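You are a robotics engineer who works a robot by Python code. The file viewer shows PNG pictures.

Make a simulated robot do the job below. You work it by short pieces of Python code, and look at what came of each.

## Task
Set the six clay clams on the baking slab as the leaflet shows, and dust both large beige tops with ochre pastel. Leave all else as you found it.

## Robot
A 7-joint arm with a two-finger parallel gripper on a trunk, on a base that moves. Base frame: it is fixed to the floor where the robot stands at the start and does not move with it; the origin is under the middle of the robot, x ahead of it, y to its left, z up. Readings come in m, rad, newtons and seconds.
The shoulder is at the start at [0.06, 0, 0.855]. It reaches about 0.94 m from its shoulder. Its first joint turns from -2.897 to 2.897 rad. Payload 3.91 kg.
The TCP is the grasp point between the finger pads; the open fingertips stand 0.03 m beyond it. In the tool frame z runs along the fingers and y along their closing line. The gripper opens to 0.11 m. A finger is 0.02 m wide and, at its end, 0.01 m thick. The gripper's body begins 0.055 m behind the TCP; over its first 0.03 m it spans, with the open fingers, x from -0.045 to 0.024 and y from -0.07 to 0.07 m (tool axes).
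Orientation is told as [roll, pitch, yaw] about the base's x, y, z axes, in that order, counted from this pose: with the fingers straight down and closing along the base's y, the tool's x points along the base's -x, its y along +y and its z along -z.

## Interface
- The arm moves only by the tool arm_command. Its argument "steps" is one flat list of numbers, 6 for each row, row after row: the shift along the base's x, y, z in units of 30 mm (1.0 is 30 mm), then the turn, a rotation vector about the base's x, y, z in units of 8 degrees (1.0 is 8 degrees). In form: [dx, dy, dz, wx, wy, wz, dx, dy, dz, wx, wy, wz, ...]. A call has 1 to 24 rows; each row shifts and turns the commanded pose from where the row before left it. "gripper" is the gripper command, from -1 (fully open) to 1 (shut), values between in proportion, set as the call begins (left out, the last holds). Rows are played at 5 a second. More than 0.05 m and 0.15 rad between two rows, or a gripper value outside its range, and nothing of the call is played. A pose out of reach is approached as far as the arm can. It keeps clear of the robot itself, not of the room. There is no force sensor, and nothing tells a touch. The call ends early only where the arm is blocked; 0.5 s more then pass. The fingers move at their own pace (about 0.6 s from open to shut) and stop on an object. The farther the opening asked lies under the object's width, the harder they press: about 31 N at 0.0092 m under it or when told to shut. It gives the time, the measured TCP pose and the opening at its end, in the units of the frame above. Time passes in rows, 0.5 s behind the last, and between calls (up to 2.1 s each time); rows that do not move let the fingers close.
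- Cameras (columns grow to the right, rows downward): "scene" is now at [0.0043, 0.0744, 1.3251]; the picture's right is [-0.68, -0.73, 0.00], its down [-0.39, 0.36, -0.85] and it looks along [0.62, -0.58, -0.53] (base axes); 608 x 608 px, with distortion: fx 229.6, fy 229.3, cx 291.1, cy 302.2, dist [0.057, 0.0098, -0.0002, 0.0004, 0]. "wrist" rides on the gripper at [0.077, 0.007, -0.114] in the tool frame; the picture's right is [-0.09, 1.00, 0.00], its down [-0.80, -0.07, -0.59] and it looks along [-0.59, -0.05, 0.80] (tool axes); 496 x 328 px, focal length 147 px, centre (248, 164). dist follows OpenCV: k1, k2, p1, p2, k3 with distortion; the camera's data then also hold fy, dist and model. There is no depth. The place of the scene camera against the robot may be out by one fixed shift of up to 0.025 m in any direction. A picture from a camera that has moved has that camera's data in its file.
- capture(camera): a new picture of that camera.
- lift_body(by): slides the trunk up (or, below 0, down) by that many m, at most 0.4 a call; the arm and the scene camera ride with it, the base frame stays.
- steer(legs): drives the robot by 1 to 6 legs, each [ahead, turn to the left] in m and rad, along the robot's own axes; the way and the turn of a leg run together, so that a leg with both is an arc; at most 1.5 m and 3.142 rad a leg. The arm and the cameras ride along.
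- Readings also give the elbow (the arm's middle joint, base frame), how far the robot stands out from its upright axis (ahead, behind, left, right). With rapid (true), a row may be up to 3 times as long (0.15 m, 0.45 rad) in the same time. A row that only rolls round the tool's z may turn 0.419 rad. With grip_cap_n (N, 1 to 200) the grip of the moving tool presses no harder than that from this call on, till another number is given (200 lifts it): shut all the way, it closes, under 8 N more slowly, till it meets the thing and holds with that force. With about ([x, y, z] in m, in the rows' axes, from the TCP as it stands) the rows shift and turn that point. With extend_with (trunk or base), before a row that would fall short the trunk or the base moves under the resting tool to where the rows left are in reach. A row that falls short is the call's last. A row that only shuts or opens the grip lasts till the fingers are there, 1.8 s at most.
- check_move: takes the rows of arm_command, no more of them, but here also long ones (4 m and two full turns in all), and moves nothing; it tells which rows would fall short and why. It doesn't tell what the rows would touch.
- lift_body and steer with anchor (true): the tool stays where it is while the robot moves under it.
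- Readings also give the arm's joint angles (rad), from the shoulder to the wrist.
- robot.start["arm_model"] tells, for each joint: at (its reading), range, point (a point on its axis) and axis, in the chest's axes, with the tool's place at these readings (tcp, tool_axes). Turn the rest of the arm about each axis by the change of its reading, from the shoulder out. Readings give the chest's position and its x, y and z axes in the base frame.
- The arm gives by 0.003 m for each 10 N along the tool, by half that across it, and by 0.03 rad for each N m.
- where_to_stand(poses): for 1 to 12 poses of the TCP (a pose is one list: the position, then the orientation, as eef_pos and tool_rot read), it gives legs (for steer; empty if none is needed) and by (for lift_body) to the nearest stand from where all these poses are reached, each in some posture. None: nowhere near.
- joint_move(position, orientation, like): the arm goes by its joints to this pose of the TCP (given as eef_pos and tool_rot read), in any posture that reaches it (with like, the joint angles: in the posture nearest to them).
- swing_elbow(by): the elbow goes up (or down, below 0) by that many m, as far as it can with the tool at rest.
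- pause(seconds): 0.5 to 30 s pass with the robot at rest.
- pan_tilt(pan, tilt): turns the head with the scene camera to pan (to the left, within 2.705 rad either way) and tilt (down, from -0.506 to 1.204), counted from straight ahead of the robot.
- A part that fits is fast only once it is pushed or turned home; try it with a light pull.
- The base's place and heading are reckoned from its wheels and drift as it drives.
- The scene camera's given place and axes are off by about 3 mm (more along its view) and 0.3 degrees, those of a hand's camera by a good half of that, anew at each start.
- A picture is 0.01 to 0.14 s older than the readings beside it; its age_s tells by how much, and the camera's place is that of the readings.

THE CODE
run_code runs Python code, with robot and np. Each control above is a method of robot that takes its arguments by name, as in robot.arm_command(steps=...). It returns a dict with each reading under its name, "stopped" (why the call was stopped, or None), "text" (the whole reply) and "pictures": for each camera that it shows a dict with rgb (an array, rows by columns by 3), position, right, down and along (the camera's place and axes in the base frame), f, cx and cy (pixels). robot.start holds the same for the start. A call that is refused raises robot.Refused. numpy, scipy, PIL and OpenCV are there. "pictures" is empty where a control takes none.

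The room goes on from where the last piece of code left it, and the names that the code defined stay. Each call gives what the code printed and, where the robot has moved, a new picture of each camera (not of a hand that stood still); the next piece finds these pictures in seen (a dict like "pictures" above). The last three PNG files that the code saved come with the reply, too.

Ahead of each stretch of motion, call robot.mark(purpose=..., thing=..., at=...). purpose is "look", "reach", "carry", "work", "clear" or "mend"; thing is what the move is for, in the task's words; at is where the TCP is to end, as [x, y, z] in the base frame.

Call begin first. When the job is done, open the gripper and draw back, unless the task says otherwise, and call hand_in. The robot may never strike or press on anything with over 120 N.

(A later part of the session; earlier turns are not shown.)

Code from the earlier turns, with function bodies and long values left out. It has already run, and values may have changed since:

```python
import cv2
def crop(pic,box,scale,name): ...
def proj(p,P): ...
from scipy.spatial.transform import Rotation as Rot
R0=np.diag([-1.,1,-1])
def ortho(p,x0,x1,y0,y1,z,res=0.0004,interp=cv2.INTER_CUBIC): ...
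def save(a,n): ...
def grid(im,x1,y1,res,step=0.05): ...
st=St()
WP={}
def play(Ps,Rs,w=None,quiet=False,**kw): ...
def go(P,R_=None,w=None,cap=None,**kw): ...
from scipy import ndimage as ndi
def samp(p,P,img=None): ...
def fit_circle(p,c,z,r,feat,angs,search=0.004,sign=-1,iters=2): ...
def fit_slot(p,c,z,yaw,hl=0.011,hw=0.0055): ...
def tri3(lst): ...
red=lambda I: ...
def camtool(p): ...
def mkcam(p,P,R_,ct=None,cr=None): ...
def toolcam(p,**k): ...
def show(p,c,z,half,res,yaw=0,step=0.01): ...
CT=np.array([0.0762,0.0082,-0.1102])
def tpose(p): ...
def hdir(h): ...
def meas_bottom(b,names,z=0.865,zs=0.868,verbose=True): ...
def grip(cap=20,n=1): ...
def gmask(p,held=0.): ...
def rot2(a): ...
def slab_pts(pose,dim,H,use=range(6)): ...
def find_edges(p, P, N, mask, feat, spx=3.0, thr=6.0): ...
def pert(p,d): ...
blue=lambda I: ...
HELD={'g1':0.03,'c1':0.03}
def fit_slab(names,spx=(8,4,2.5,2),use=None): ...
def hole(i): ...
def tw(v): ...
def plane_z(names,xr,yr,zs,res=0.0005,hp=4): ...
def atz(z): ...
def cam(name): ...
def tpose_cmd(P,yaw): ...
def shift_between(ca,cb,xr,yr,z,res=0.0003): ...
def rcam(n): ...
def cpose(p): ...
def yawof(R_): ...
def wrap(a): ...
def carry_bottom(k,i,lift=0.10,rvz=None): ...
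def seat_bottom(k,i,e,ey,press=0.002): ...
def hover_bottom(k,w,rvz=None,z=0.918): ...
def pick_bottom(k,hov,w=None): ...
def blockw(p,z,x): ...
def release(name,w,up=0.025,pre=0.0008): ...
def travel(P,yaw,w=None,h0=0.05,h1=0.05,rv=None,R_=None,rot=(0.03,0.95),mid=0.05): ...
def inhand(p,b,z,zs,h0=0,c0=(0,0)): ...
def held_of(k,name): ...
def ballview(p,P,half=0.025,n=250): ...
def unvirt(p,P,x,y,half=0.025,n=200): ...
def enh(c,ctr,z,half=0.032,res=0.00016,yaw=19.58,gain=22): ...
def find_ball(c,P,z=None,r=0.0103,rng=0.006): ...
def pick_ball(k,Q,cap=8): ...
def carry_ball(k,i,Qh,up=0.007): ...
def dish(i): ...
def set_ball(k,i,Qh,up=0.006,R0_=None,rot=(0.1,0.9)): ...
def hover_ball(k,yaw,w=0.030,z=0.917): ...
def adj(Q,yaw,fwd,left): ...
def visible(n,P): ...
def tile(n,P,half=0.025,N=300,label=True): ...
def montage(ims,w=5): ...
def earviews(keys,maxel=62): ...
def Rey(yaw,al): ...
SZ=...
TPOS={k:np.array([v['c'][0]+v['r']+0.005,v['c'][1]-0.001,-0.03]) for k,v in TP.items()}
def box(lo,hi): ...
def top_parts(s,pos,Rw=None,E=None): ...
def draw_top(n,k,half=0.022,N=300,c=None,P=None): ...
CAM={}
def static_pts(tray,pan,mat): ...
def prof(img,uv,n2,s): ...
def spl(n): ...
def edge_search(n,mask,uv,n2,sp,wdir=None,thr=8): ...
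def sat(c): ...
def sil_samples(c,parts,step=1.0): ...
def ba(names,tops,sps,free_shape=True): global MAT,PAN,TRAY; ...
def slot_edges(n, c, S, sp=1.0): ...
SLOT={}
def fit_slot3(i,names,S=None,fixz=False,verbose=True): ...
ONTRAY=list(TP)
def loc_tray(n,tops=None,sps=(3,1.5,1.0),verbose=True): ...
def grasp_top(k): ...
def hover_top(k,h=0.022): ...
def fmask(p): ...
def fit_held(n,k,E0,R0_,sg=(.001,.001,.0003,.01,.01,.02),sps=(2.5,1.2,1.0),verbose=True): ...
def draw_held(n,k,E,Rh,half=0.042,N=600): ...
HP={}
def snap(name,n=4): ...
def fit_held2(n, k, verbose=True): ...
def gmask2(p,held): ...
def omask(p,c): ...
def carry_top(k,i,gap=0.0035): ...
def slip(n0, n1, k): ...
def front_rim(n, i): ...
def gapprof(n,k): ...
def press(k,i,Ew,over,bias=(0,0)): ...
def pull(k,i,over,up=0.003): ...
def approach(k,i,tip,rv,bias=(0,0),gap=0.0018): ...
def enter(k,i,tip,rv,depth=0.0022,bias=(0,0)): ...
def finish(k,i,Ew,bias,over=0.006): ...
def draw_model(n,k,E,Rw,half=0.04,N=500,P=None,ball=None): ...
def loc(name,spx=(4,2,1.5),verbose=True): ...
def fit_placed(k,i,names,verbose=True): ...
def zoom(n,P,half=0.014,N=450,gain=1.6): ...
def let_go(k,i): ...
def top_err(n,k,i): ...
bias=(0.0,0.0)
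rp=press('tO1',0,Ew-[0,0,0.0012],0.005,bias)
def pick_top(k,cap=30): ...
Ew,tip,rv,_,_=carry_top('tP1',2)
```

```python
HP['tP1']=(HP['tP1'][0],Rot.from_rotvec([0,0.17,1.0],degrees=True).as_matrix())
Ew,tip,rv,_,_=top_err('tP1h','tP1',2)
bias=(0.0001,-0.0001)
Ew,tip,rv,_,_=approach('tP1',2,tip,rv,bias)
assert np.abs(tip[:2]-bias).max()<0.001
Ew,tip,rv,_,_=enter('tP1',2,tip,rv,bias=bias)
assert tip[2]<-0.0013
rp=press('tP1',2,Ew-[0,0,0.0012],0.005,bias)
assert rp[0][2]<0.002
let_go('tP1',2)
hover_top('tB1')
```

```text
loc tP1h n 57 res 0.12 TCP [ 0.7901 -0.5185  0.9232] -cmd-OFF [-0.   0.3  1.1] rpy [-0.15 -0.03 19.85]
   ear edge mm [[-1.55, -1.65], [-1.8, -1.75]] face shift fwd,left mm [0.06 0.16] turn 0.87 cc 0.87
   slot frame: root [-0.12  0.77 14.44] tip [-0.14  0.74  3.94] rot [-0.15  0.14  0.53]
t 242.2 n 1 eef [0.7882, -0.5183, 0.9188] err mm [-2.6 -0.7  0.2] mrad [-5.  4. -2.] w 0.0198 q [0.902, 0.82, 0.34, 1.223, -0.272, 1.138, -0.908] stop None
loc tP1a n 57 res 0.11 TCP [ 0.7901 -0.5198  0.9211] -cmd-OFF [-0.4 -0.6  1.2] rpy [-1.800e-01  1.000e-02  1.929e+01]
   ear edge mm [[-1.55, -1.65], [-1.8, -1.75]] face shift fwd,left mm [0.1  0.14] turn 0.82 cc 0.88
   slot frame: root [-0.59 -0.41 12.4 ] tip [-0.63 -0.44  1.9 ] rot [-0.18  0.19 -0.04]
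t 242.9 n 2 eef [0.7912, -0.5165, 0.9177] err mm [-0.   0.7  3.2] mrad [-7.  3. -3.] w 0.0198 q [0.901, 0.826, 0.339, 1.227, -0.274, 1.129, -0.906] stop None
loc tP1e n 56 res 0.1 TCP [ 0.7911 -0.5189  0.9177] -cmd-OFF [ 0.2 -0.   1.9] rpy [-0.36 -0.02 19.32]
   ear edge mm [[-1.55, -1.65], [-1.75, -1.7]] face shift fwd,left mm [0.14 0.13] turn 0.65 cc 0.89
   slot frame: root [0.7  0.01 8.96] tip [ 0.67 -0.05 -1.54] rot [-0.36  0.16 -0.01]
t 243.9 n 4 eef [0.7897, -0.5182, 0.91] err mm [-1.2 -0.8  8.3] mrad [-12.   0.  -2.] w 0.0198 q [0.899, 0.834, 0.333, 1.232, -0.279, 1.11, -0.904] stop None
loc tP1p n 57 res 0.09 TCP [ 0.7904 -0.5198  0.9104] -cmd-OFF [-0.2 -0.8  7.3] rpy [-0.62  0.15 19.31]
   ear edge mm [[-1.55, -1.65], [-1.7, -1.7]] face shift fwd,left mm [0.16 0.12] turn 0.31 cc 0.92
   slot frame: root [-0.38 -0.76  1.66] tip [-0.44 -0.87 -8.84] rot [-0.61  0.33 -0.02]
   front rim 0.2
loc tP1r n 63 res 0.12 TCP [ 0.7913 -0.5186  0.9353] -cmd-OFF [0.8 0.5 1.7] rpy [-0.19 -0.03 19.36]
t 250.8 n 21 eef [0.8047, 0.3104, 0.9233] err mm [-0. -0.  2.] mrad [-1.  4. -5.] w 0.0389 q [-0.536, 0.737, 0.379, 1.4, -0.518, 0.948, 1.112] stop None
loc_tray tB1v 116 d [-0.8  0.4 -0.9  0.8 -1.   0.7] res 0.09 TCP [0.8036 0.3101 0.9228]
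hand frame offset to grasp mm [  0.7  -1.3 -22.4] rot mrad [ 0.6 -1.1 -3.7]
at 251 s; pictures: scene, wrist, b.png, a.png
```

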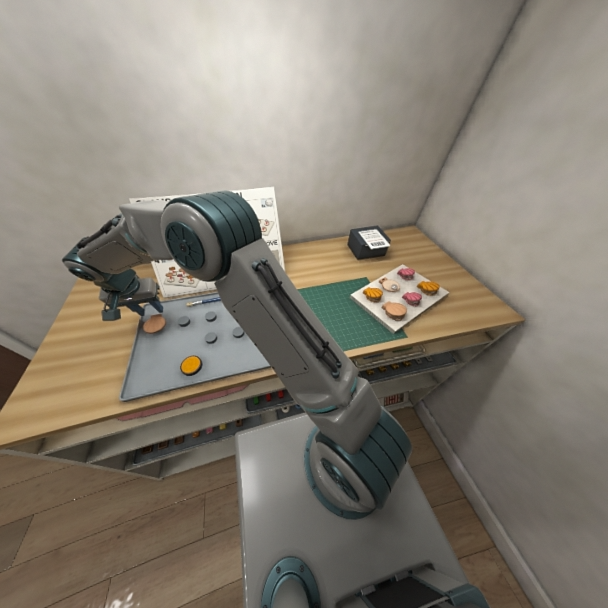

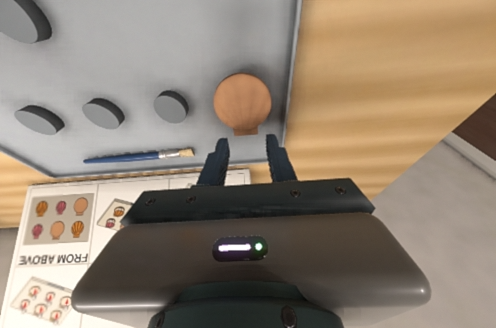

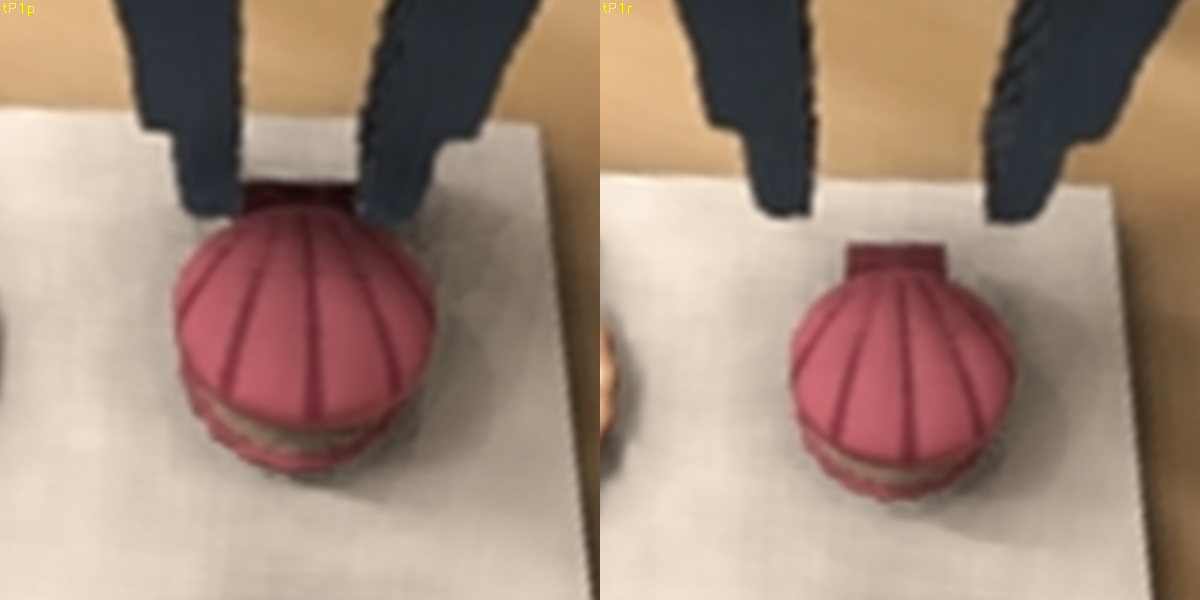

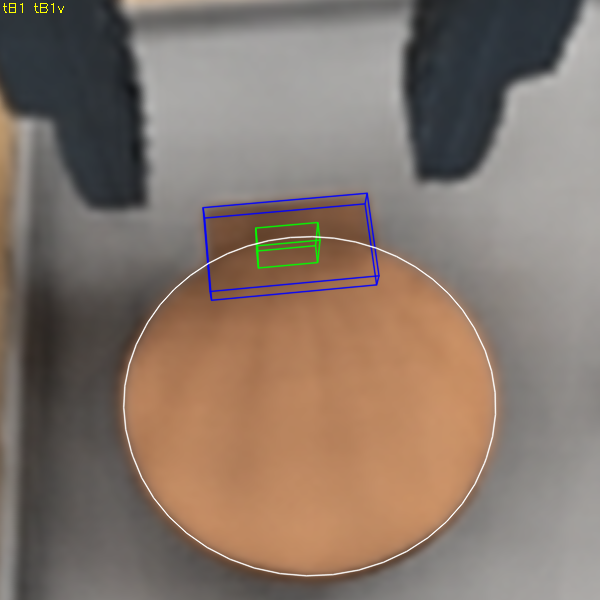

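```python
pick_top('tB1')
p=WP['tB1o'];print('in hand by the open picture',np.round((p['Rt']@R0).T@(np.r_[TPOS['tB1'][:2],SZ['B'][0]]-p['Pt'])*1000,2))
Ew,tip,rv,_,_=carry_top('tB1',1)
fit_slot3(1,['tO1h','tO1e','tO1r','tP1h','tP1e','tP1r'],SLOT[1])
```

```text
t 251.9 n 3 eef [0.8106, 0.3091, 0.9013] err mm [ 0.6 -0.2  1.5] mrad [-0.  5. -4.] w 0.0389 q [-0.538, 0.77, 0.363, 1.403, -0.531, 0.908, 1.119] stop None
loc_tray tB1o 107 d [-0.8  0.  -0.6  2.7 -2.8  0.8] res 0.09 TCP [0.8094 0.3089 0.9006]
at grasp, hand frame mm [ 0.1  0.3 -0.6]
t 252.6 n 1 eef [0.8109, 0.3079, 0.8998] err mm [ 0.9 -1.4  0. ] mrad [-0.  5. -4.] w 0.0279 q [-0.536, 0.77, 0.363, 1.403, -0.531, 0.908, 1.117] stop None
loc_tray tB1g 29 d [ 0.  -0.1 -0.6  2.7  0.2 -0.3] res 0.05 TCP [0.8106 0.3082 0.9008]
predicted in hand [ -6.11   0.14 -33.82] [-0.15  0.01  0.24] w 0.0279
   predicted ear edge -1.52
   ear edge mm [[-0.55, -0.55], [-1.1, -0.75]] face shift fwd,left mm [ 0.05 -0.16] turn 0.14 cc 0.95
in hand by the open picture [ -5.04  -0.46 -33.93]
t 257.3 n 21 eef [0.7697, -0.4338, 0.9219] err mm [-0.   1.6  1.4] mrad [-9. -1. -4.] w 0.0279 q [0.843, 0.639, 0.316, 1.55, -0.225, 0.983, -0.829] stop None
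loc tB1h n 49 res 0.12 TCP [ 0.7703 -0.4365  0.9228] -cmd-OFF [1.  0.6 1. ] rpy [-0.19 -0.11 19.81]
   ear edge mm [[-1.1, -0.75], [-1.25, -0.9]] face shift fwd,left mm [0.1  1.17] turn -4.65 cc 0.41
   slot frame: root [ 0.98  0.65 14.33] tip [1.   0.62 3.83] rot [-0.19 -0.1  -0.34]
1 ['tO1h', 'tO1e', 'tO1r', 'tP1h', 'tP1e', 'tP1r'] rel [32.68 -0.44] z 0.8744 yaw 20.2 size [ 4.4 12.7]
at 257 s; pictures: scene, wrist, a.png
```

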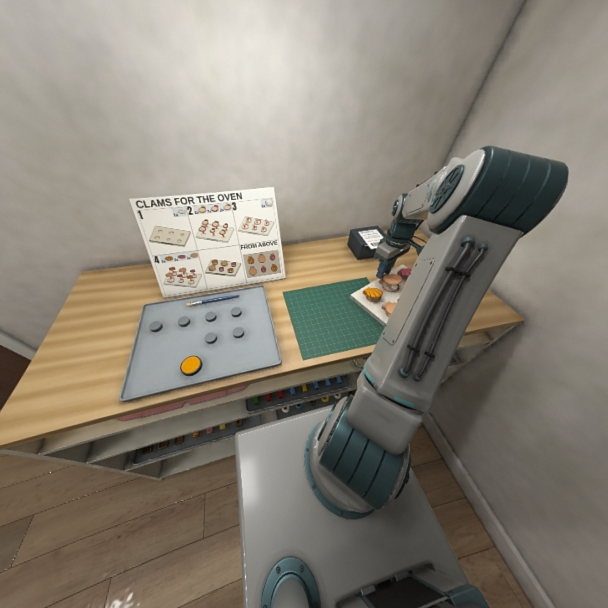

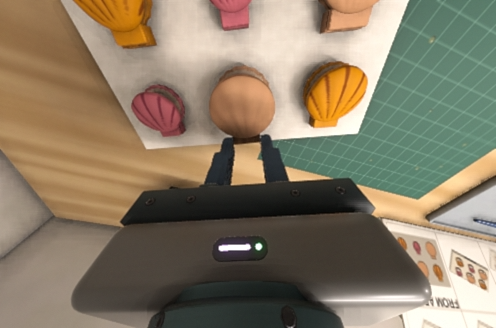

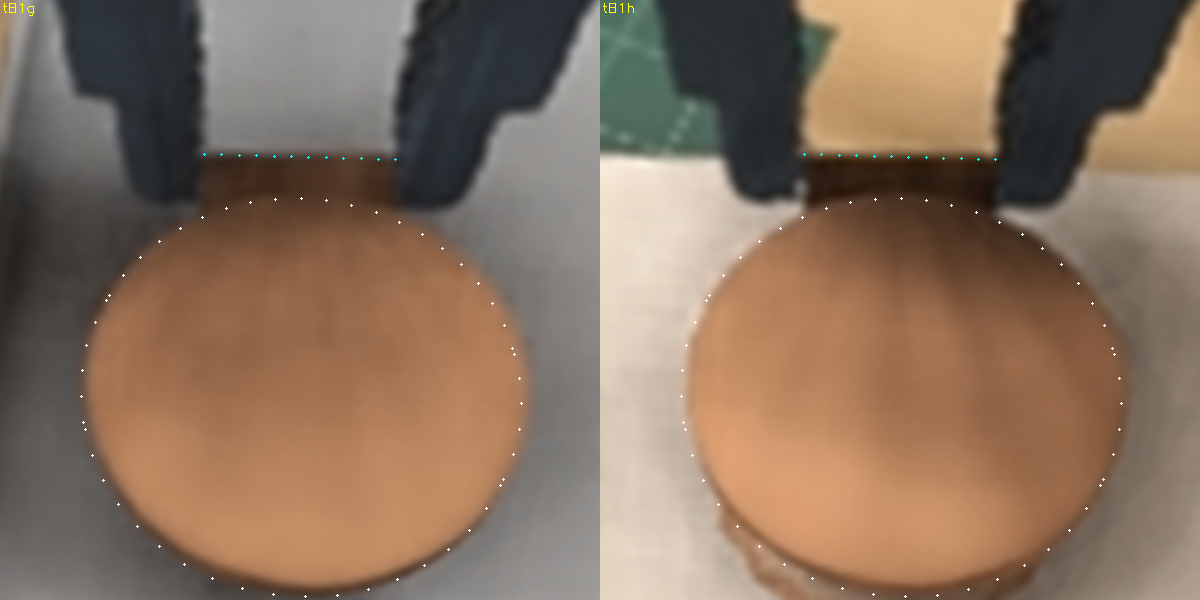

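```python
HP['tB1']=(np.array([-0.00542,-0.0001,-0.03393]),Rot.from_rotvec([0,0,1.6],degrees=True).as_matrix());SLOT[1][2]=0.8745
Ew,tip,rv,_,_=top_err('tB1h','tB1',1)
bias=(0.0,0.0)
Ew,tip,rv,_,_=approach('tB1',1,tip,rv,bias)
assert np.abs(tip[:2]-bias).max()<0.001
Ew,tip,rv,_,_=enter('tB1',1,tip,rv,bias=bias)
assert tip[2]<-0.0013
rp=press('tB1',1,Ew-[0,0,0.0012],0.005,bias)
assert rp[0][2]<0.002
let_go('tB1',1)
for i,k,ns in((0,'tO1',['tO1r','tP1h','tP1e','tP1r','tB1h','tB1e','tB1r']),(2,'tP1',['tP1r','tB1h','tB1e','tB1r']),(3,'tB2',['tB2r','tO1h','tO1r','tP1h','tP1r','tB1h','tB1r']),(4,'tP2',['tB2h','tB2r','tO1h','tO1r','tP1r','tB1r']),(5,'tO2',['tB2h','tB2r','tO1h','tO1r','tP1r','tB1r'])): fit_placed(k,i,ns)
save(grid(ortho(CAM['p1v'],0.80,0.89,0.03,0.26,0.857,0.00016),0.89,0.26,0.00016,0.02),'a.png')
```

```text
loc tB1h n 49 res 0.12 TCP [ 0.7703 -0.4365  0.9228] -cmd-OFF [1.  0.6 1. ] rpy [-0.19 -0.11 19.81]
   ear edge mm [[-1.1, -0.75], [-1.25, -0.9]] face shift fwd,left mm [0.1  1.17] turn -4.65 cc 0.41
   slot frame: root [ 1.67  0.65 14.39] tip [1.69 0.61 3.88] rot [-0.19 -0.11  1.31]
t 258.0 n 1 eef [0.7686, -0.4364, 0.919] err mm [ 0.2 -0.1  0.6] mrad [-8.  1. -3.] w 0.0279 q [0.843, 0.641, 0.309, 1.552, -0.222, 0.977, -0.812] stop None
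loc tB1a n 48 res 0.11 TCP [ 0.7694 -0.4385  0.9203] -cmd-OFF [ 1.3 -0.5  0.6] rpy [-0.17 -0.13 18.44]
   ear edge mm [[-1.1, -0.75], [-1.2, -0.9]] face shift fwd,left mm [0.14 0.58] turn -3.97 cc 0.48
   slot frame: root [ 0.1  -0.71 11.88] tip [ 0.12 -0.74  1.37] rot [-0.17 -0.13 -0.07]
t 258.7 n 2 eef [0.7679, -0.4353, 0.915] err mm [-0.3  0.5  0.2] mrad [-8.  1. -3.] w 0.0279 q [0.843, 0.642, 0.307, 1.559, -0.222, 0.969, -0.812] stop None
loc tB1e n 47 res 0.12 TCP [ 0.7685 -0.438   0.917 ] -cmd-OFF [ 0.8 -0.5  0.9] rpy [-0.18 -0.13 18.43]
   ear edge mm [[-1.1, -0.75], [-1.3, -1.05]] face shift fwd,left mm [-0.51 -0.61] turn -0.24 cc 0.48
   slot frame: root [-0.55 -0.02  8.57] tip [-0.53 -0.05 -1.93] rot [-0.18 -0.12 -0.07]
t 259.8 n 4 eef [0.7673, -0.4347, 0.9089] err mm [-1.2  1.   6.5] mrad [-13.  -1.  -3.] w 0.0279 q [0.84, 0.653, 0.304, 1.564, -0.227, 0.951, -0.806] stop None
loc tB1p n 48 res 0.1 TCP [ 0.7682 -0.4374  0.9102] -cmd-OFF [ 0.2 -0.1  6.4] rpy [-0.49 -0.22 18.38]
   ear edge mm [[-1.1, -0.75], [-1.2, -0.95]] face shift fwd,left mm [-0.35 -0.57] turn 0.64 cc 0.54
   slot frame: root [-0.57  0.44  1.74] tip [-0.53  0.35 -8.76] rot [-0.49 -0.2  -0.13]
   front rim 0.1
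loc tB1r n 50 res 0.11 TCP [ 0.769  -0.4371  0.9341] -cmd-OFF [1.  0.3 0.6] rpy [-0.04 -0.25 18.43]
tO1 root mm [ 0.18 -0.29  1.39] rot deg [-0.7 -0.1 -1.1] n 378 res 0.12
tP1 root mm [ 0.08 -0.44  1.15] rot deg [-0.3 -0.7  0.5] n 190 res 0.08
tB2 root mm [0.89 0.77 0.73] rot deg [-0.7  0.3 -0.6] n 213 res 0.14
tP2 root mm [0.84 0.19 0.78] rot deg [-1.4 -0.4  0.6] n 179 res 0.12
tO2 root mm [-0.06  0.72  0.93] rot deg [-0.5 -0.   0.6] n 201 res 0.12
at 262 s; pictures: scene, wrist, b.png, a.png
```

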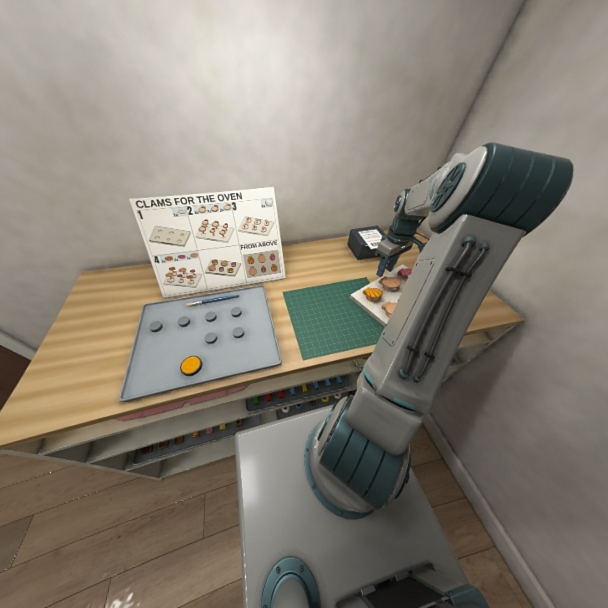

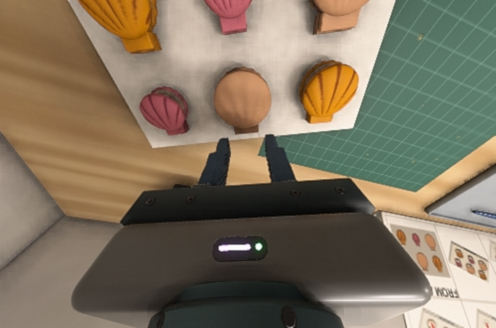

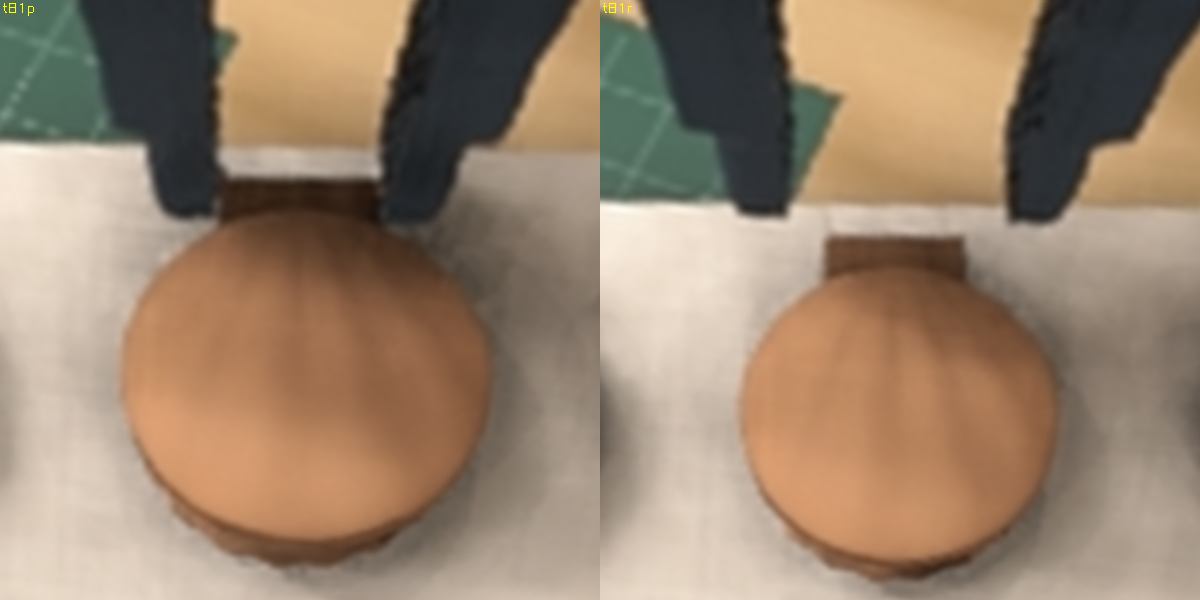

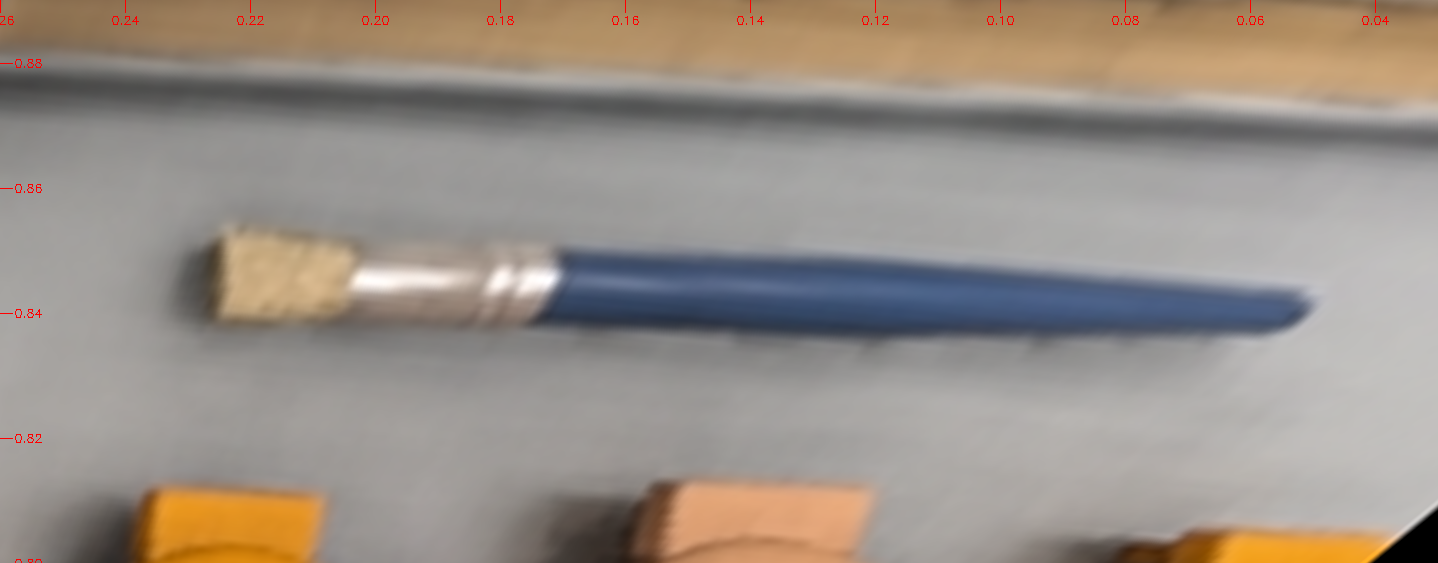

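```python
ims=[]
for n,k in(('bP1v','tB1'),('bP1g','tB2'),('p1g','tB2'),('p5g','tB1'),('tP2o','tB1'),('tO2g','tB1')):
    P=np.r_[TPOS[k][:2]-[0.027,0],0.87];ims.append(draw_top(n,k,half=0.042,N=500,P=P))
save(montage(ims,3),'a.png')
def brush_axis(n,ys,z=0.857):
    c=CAM[n];out=[]
    for y in ys:
        xs=np.linspace(0.828,0.862,341);P=np.stack([np.tile(xs,(5,1)),np.full((5,341),y)+np.linspace(-.002,.002,5)[:,None],np.full((5,341),z)],-1)
        if not(visible(n,[0.834,y,z]) and visible(n,[0.853,y,z])): out.append(None);continue
        I=samp(c,P).mean(0);F=(I[:,2]-I[:,0]);g=ndi.gaussian_filter1d(F,4,order=1);out.append((round((xs[g.argmax()]+xs[g.argmin()])/2,4),round(xs[g.argmin()]-xs[g.argmax()],4)))
    return out
for n in('p1v','p2g','bO1v','bP1g','p4v','tO1v','tB1v','tP2v','bP2g'): print(n,round(float((0.843-CAM[n]['position'][0])/(CAM[n]['position'][2]-0.857)),2),[(float(a[0]),float(a[1])) if a else None for a in brush_axis(n,[0.16,0.135,0.11,0.085,0.065])])
save(np.vstack([grid(ortho(CAM[n],0.83,0.86,0.04,0.24,0.857,0.00016),0.86,0.24,0.00016,0.01) for n in('p2g','bO1v','p3v','tB1v','bP1g','p4v')]),'b.png')
save(montage([tile(n,[0.846,0.205,0.857],0.03,500) for n in('p3g','bP1v','p1g','bB2g','tO1o','bO1g')],3),'c.png')
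```

```text
p1v 0.36 [(0.844, 0.0105), (0.8431, 0.011), (0.8422, 0.0099), (0.8412, 0.0078), (0.8405, 0.0061)]
p2g 0.43 [(0.8442, 0.0109), (0.8431, 0.0112), (0.8424, 0.0107), (0.8416, 0.0081), (0.8408, 0.0065)]
bO1v 0.67 [(0.8445, 0.0116), (0.8438, 0.0119), (0.843, 0.0116), None, None]
bP1g 0.58 [(0.8475, 0.0056), (0.8434, 0.0125), (0.8425, 0.0112), (0.8416, 0.0093), None]
p4v 1.17 [(0.8464, 0.015), (0.841, 0.0246), (0.8446, 0.0146), (0.8436, 0.0113), (0.8428, 0.0093)]
tO1v 0.97 [None, (0.8453, 0.0148), (0.8444, 0.014), (0.843, 0.0098), (0.8425, 0.0084)]
tB1v 0.88 [(0.8457, 0.0132), (0.8447, 0.0132), (0.8438, 0.0117), (0.8432, 0.0101), (0.8422, 0.0077)]
tP2v 1.76 [None, None, None, (0.8448, 0.0135), (0.8445, 0.0128)]
bP2g 1.46 [None, None, None, None, None]
at 262 s; pictures: a.png, b.png, c.png
```

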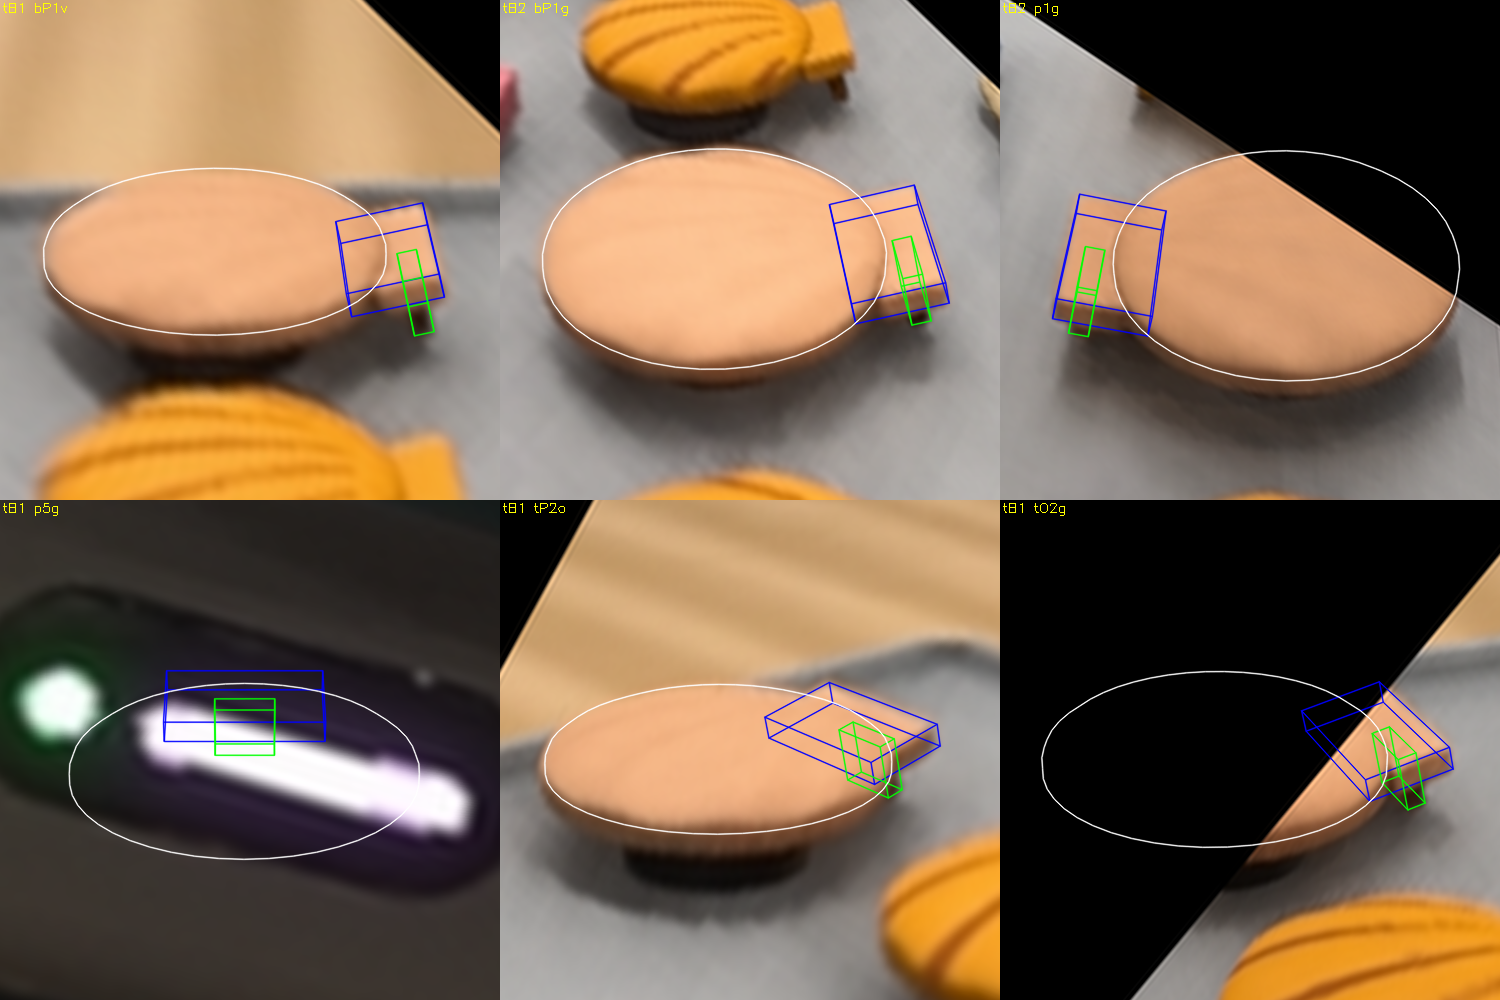

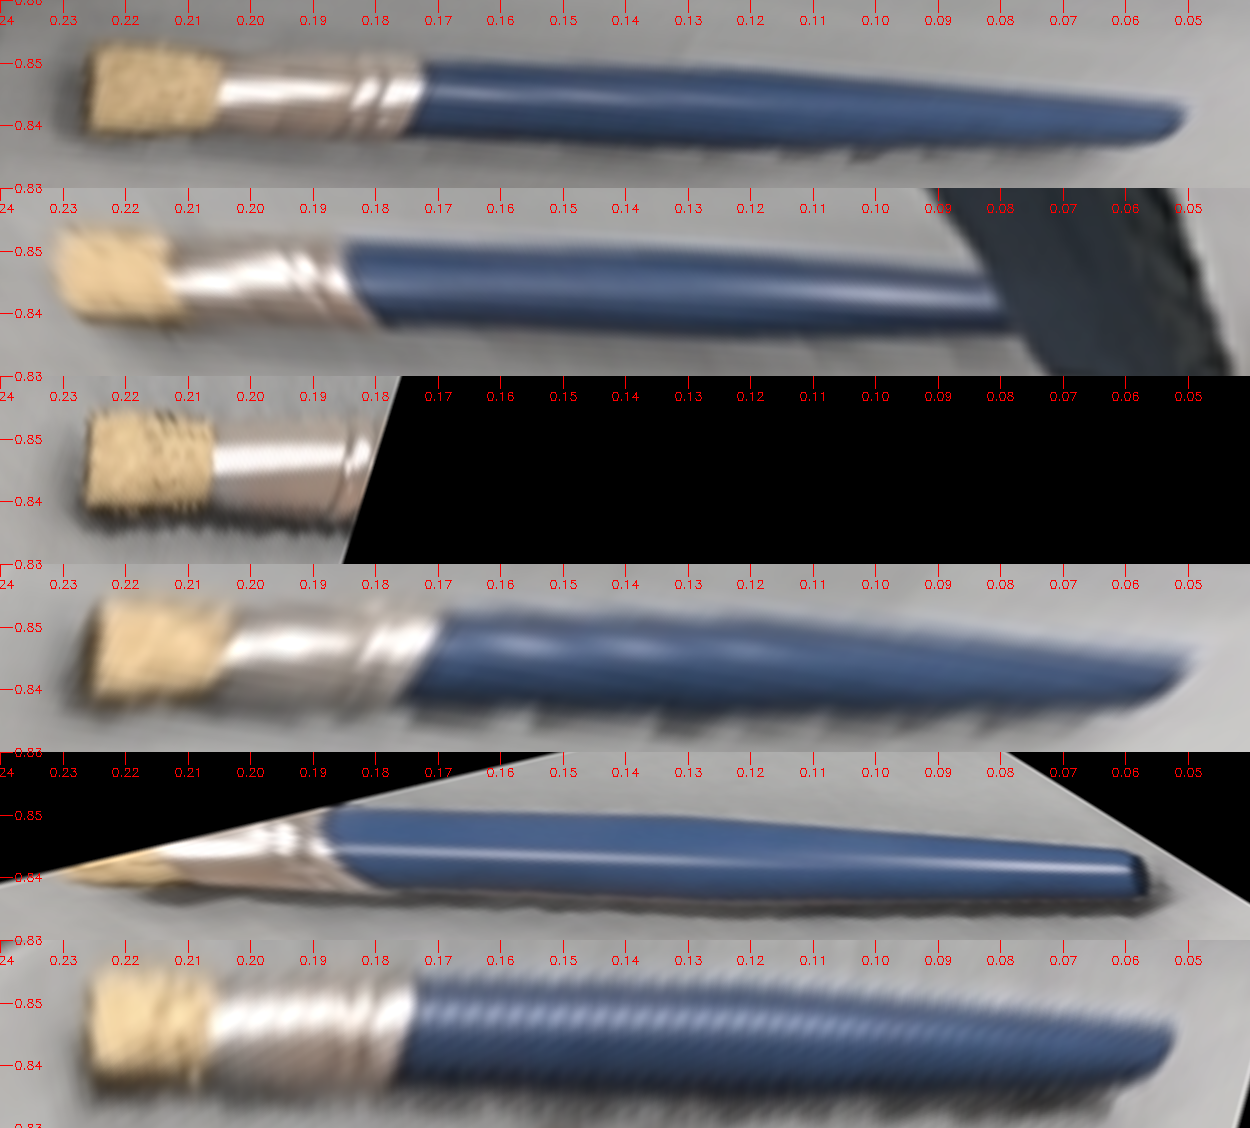

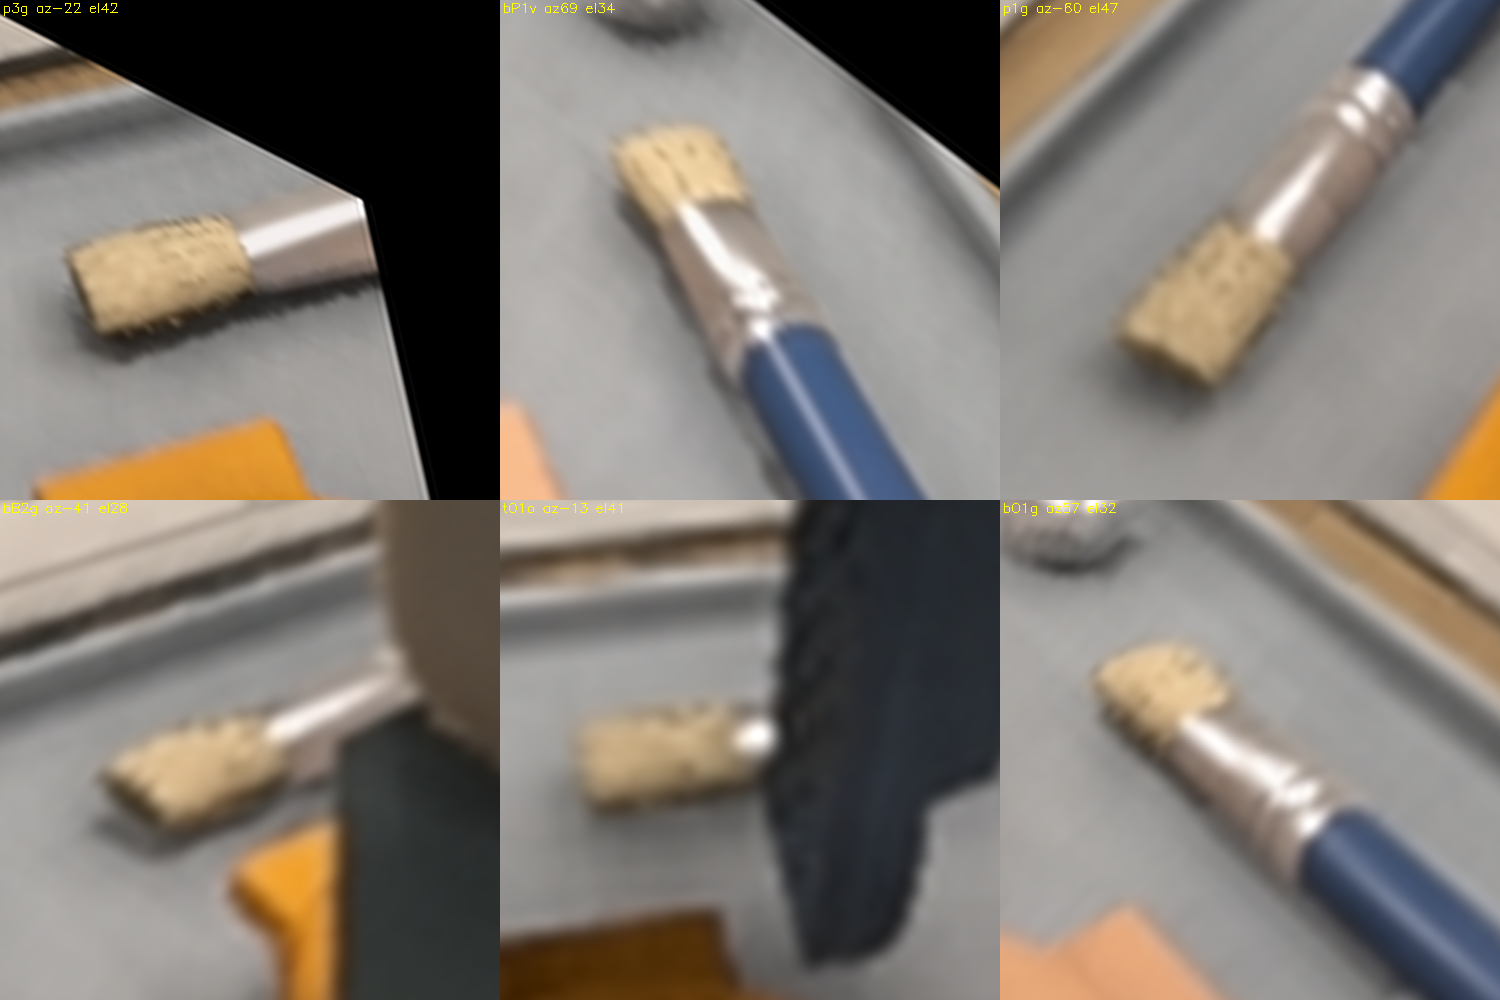

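```python
def sweep(names,c,Rw,zs,half=0.011,cams=None):
    sc=[];s=np.arange(-half,half,0.0004);X,Y=np.meshgrid(s,s,indexing='ij')
    for z in zs:
        P=np.stack([X,Y,np.full(X.shape,z)],-1)@Rw.T+c;ims=[]
        for n in names:
            uv=proj(CAM[n] if n in CAM else WP[n]['cam2'],P.reshape(-1,3));g=np.log(ndi.map_coordinates(spl(n).sum(-1),[uv[:,1],uv[:,0]],order=3,prefilter=False).reshape(X.shape))
            g=ndi.gaussian_filter(g,(5,1.5))-ndi.gaussian_filter(g,(5,6));g=g[:,6:-6];ims.append((g-g.mean())/g.std())
        sc.append(np.mean([np.mean(ims[i]*ims[j]) for i in range(len(ims)) for j in range(i)]))
    k=int(np.argmax(sc));return round(zs[k]*1000,1),round(sc[k],2)
zs=np.arange(0.002,0.015,0.0003)
for k,ns in(('tB1',['p1v','p1g','p2v','p2g','p3v','tO1v','tO1o','tB1v','tB2v']),('tB2',['p2v','bO1v','bP1v','bP1g','p4g','tO2v','tO2o','tB2v','p1v'])):
    Rw=Rey(TPOS[k][2],0)
    for dx,dy in((0,0),(-0.013,0),(0.012,0),(0,0.013),(0,-0.013)):
        c=np.r_[TPOS[k][:2],SZ['B'][0]]+Rw@[-0.033+dx,dy,0];print(k,dx,dy,sweep(ns,c,Rw,zs))
def enh2(n,c,Rw,z,half=0.032,gain=12):
    s=np.arange(half,-half,-0.00016);Y,X=np.meshgrid(s,s);P=np.stack([X,Y,np.full(X.shape,z)],-1)@Rw.T+c
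    uv=proj(CAM[n],P.reshape(-1,3)).astype(np.float32).reshape(*X.shape,2);a=cv2.remap(WP[n]['rgb'].astype(np.float32).mean(-1),uv[...,0],uv[...,1],cv2.INTER_CUBIC)
    return np.dstack([np.clip(128+gain*(ndi.gaussian_filter(a,2)-ndi.gaussian_filter(a,20)),0,255).astype(np.uint8)]*3)
k='tB2';Rw=Rey(TPOS[k][2],0);c=np.r_[TPOS[k][:2],SZ['B'][0]]+Rw@[-0.033,0,0]
save(montage([enh2(n,c,Rw,0.008) for n in['p2v','bO1v','bP1g','p4g','tO2o','tB2v']],3),'a.png')
```

```text
tB1 0 0 (np.float64(11.3), np.float64(0.87))
code87:6: RuntimeWarning: divide by zero encountered in log
  uv=proj(CAM[n] if n in CAM else WP[n]['cam2'],P.reshape(-1,3));g=np.log(ndi.map_coordinates(spl(n).sum(-1),[uv[:,1],uv[:,0]],order=3,prefilter=False).reshape(X.shape))
code87:7: RuntimeWarning: invalid value encountered in subtract
  g=ndi.gaussian_filter(g,(5,1.5))-ndi.gaussian_filter(g,(5,6));g=g[:,6:-6];ims.append((g-g.mean())/g.std())
tB1 -0.013 0 (np.float64(2.0), np.float64(nan))
tB1 0.012 0 (np.float64(11.0), np.float64(0.74))
tB1 0 0.013 (np.float64(9.5), np.float64(0.73))
tB1 0 -0.013 (np.float64(10.4), np.float64(0.71))
tB2 0 0 (np.float64(11.3), np.float64(0.7))
tB2 -0.013 0 (np.float64(10.7), np.float64(0.5))
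tB2 0.012 0 (np.float64(11.0), np.float64(0.42))
tB2 0 0.013 (np.float64(9.5), np.float64(0.51))
tB2 0 -0.013 (np.float64(9.2), np.float64(0.47))
at 262 s; pictures: a.png
```

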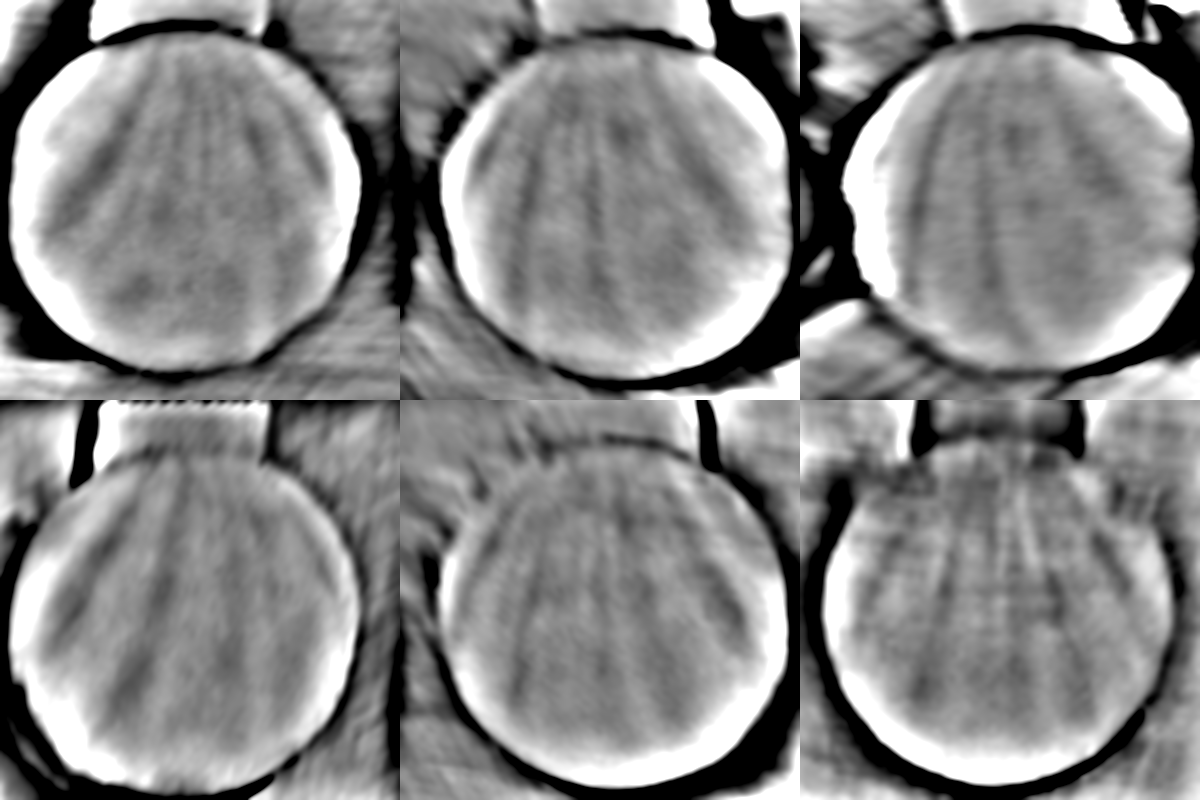

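```python
r=robot.capture(camera='scene');S=r['pictures']['scene'];save(S['rgb'],'a.png')
print({k:v for k,v in r.items() if k not in('pictures','text')})
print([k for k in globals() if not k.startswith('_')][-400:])
```

```text
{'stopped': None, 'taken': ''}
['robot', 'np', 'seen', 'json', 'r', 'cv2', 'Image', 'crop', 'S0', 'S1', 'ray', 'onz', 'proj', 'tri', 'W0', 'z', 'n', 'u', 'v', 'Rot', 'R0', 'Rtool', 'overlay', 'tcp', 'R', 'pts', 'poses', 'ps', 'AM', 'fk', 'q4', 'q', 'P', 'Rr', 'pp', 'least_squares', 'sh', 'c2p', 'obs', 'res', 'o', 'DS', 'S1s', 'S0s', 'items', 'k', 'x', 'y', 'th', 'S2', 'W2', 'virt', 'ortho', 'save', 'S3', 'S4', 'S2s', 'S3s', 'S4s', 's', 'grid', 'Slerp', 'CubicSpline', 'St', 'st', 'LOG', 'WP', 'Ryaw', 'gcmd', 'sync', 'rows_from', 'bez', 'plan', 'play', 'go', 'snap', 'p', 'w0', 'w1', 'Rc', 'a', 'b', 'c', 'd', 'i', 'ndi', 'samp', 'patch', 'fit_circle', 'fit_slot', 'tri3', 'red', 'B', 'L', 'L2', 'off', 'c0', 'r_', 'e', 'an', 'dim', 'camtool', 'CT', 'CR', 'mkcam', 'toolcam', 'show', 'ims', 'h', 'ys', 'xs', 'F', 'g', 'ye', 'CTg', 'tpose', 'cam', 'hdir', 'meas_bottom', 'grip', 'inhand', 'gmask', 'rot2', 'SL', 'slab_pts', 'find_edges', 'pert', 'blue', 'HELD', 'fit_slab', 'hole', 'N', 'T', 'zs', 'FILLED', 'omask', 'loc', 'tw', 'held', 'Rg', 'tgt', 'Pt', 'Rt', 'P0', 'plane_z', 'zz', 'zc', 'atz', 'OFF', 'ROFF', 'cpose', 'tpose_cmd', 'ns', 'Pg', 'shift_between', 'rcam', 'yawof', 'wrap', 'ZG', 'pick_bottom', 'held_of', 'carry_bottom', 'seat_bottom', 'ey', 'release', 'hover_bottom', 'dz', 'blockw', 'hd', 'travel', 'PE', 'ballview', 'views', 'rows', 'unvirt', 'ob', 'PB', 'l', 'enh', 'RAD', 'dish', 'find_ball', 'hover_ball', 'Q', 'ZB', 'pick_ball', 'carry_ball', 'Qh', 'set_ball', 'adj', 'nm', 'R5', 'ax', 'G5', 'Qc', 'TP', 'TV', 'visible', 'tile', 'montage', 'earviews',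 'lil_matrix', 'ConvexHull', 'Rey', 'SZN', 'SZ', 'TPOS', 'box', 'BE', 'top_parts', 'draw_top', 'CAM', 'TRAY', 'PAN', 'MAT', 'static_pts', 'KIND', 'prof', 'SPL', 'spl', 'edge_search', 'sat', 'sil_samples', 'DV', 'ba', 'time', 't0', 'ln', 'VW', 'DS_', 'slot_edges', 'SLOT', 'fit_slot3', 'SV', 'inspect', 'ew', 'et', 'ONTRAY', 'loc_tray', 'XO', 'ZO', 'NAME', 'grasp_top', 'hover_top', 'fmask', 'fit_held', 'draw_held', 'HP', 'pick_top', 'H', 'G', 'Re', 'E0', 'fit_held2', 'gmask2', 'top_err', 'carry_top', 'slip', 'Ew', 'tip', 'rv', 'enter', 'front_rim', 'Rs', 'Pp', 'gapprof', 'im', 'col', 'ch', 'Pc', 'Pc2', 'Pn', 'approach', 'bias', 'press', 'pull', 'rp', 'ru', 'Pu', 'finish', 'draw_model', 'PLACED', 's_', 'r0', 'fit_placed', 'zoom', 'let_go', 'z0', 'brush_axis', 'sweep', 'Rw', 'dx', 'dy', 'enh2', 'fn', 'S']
at 262 s; pictures: a.png
```

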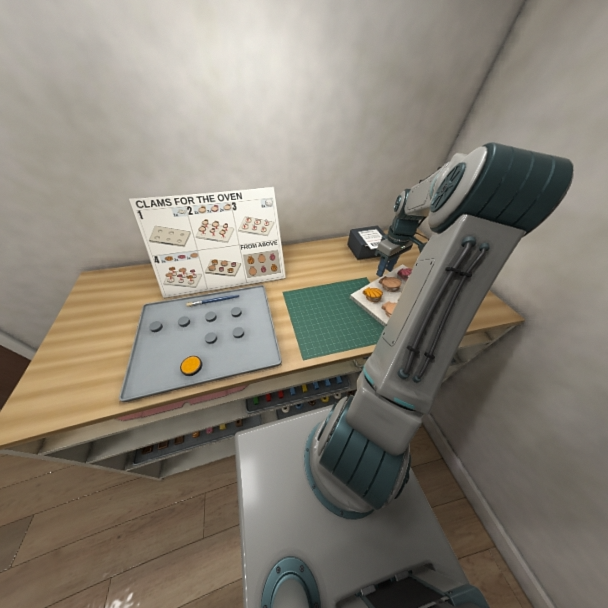

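```python
Ss=[robot.capture(camera='scene')['pictures']['scene'] for i in range(8)]
S5=dict(Ss[-1]);S5['rgb']=np.clip(np.mean([q['rgb'].astype(float) for q in Ss],0)+.5,0,255).astype(np.uint8)
crop(S5,(125,180,295,320),6,'a.png')
save(WP['tB1r']['rgb'].repeat(2,0).repeat(2,1),'b.png')
```

```text
at 262 s; pictures: a.png, b.png
```

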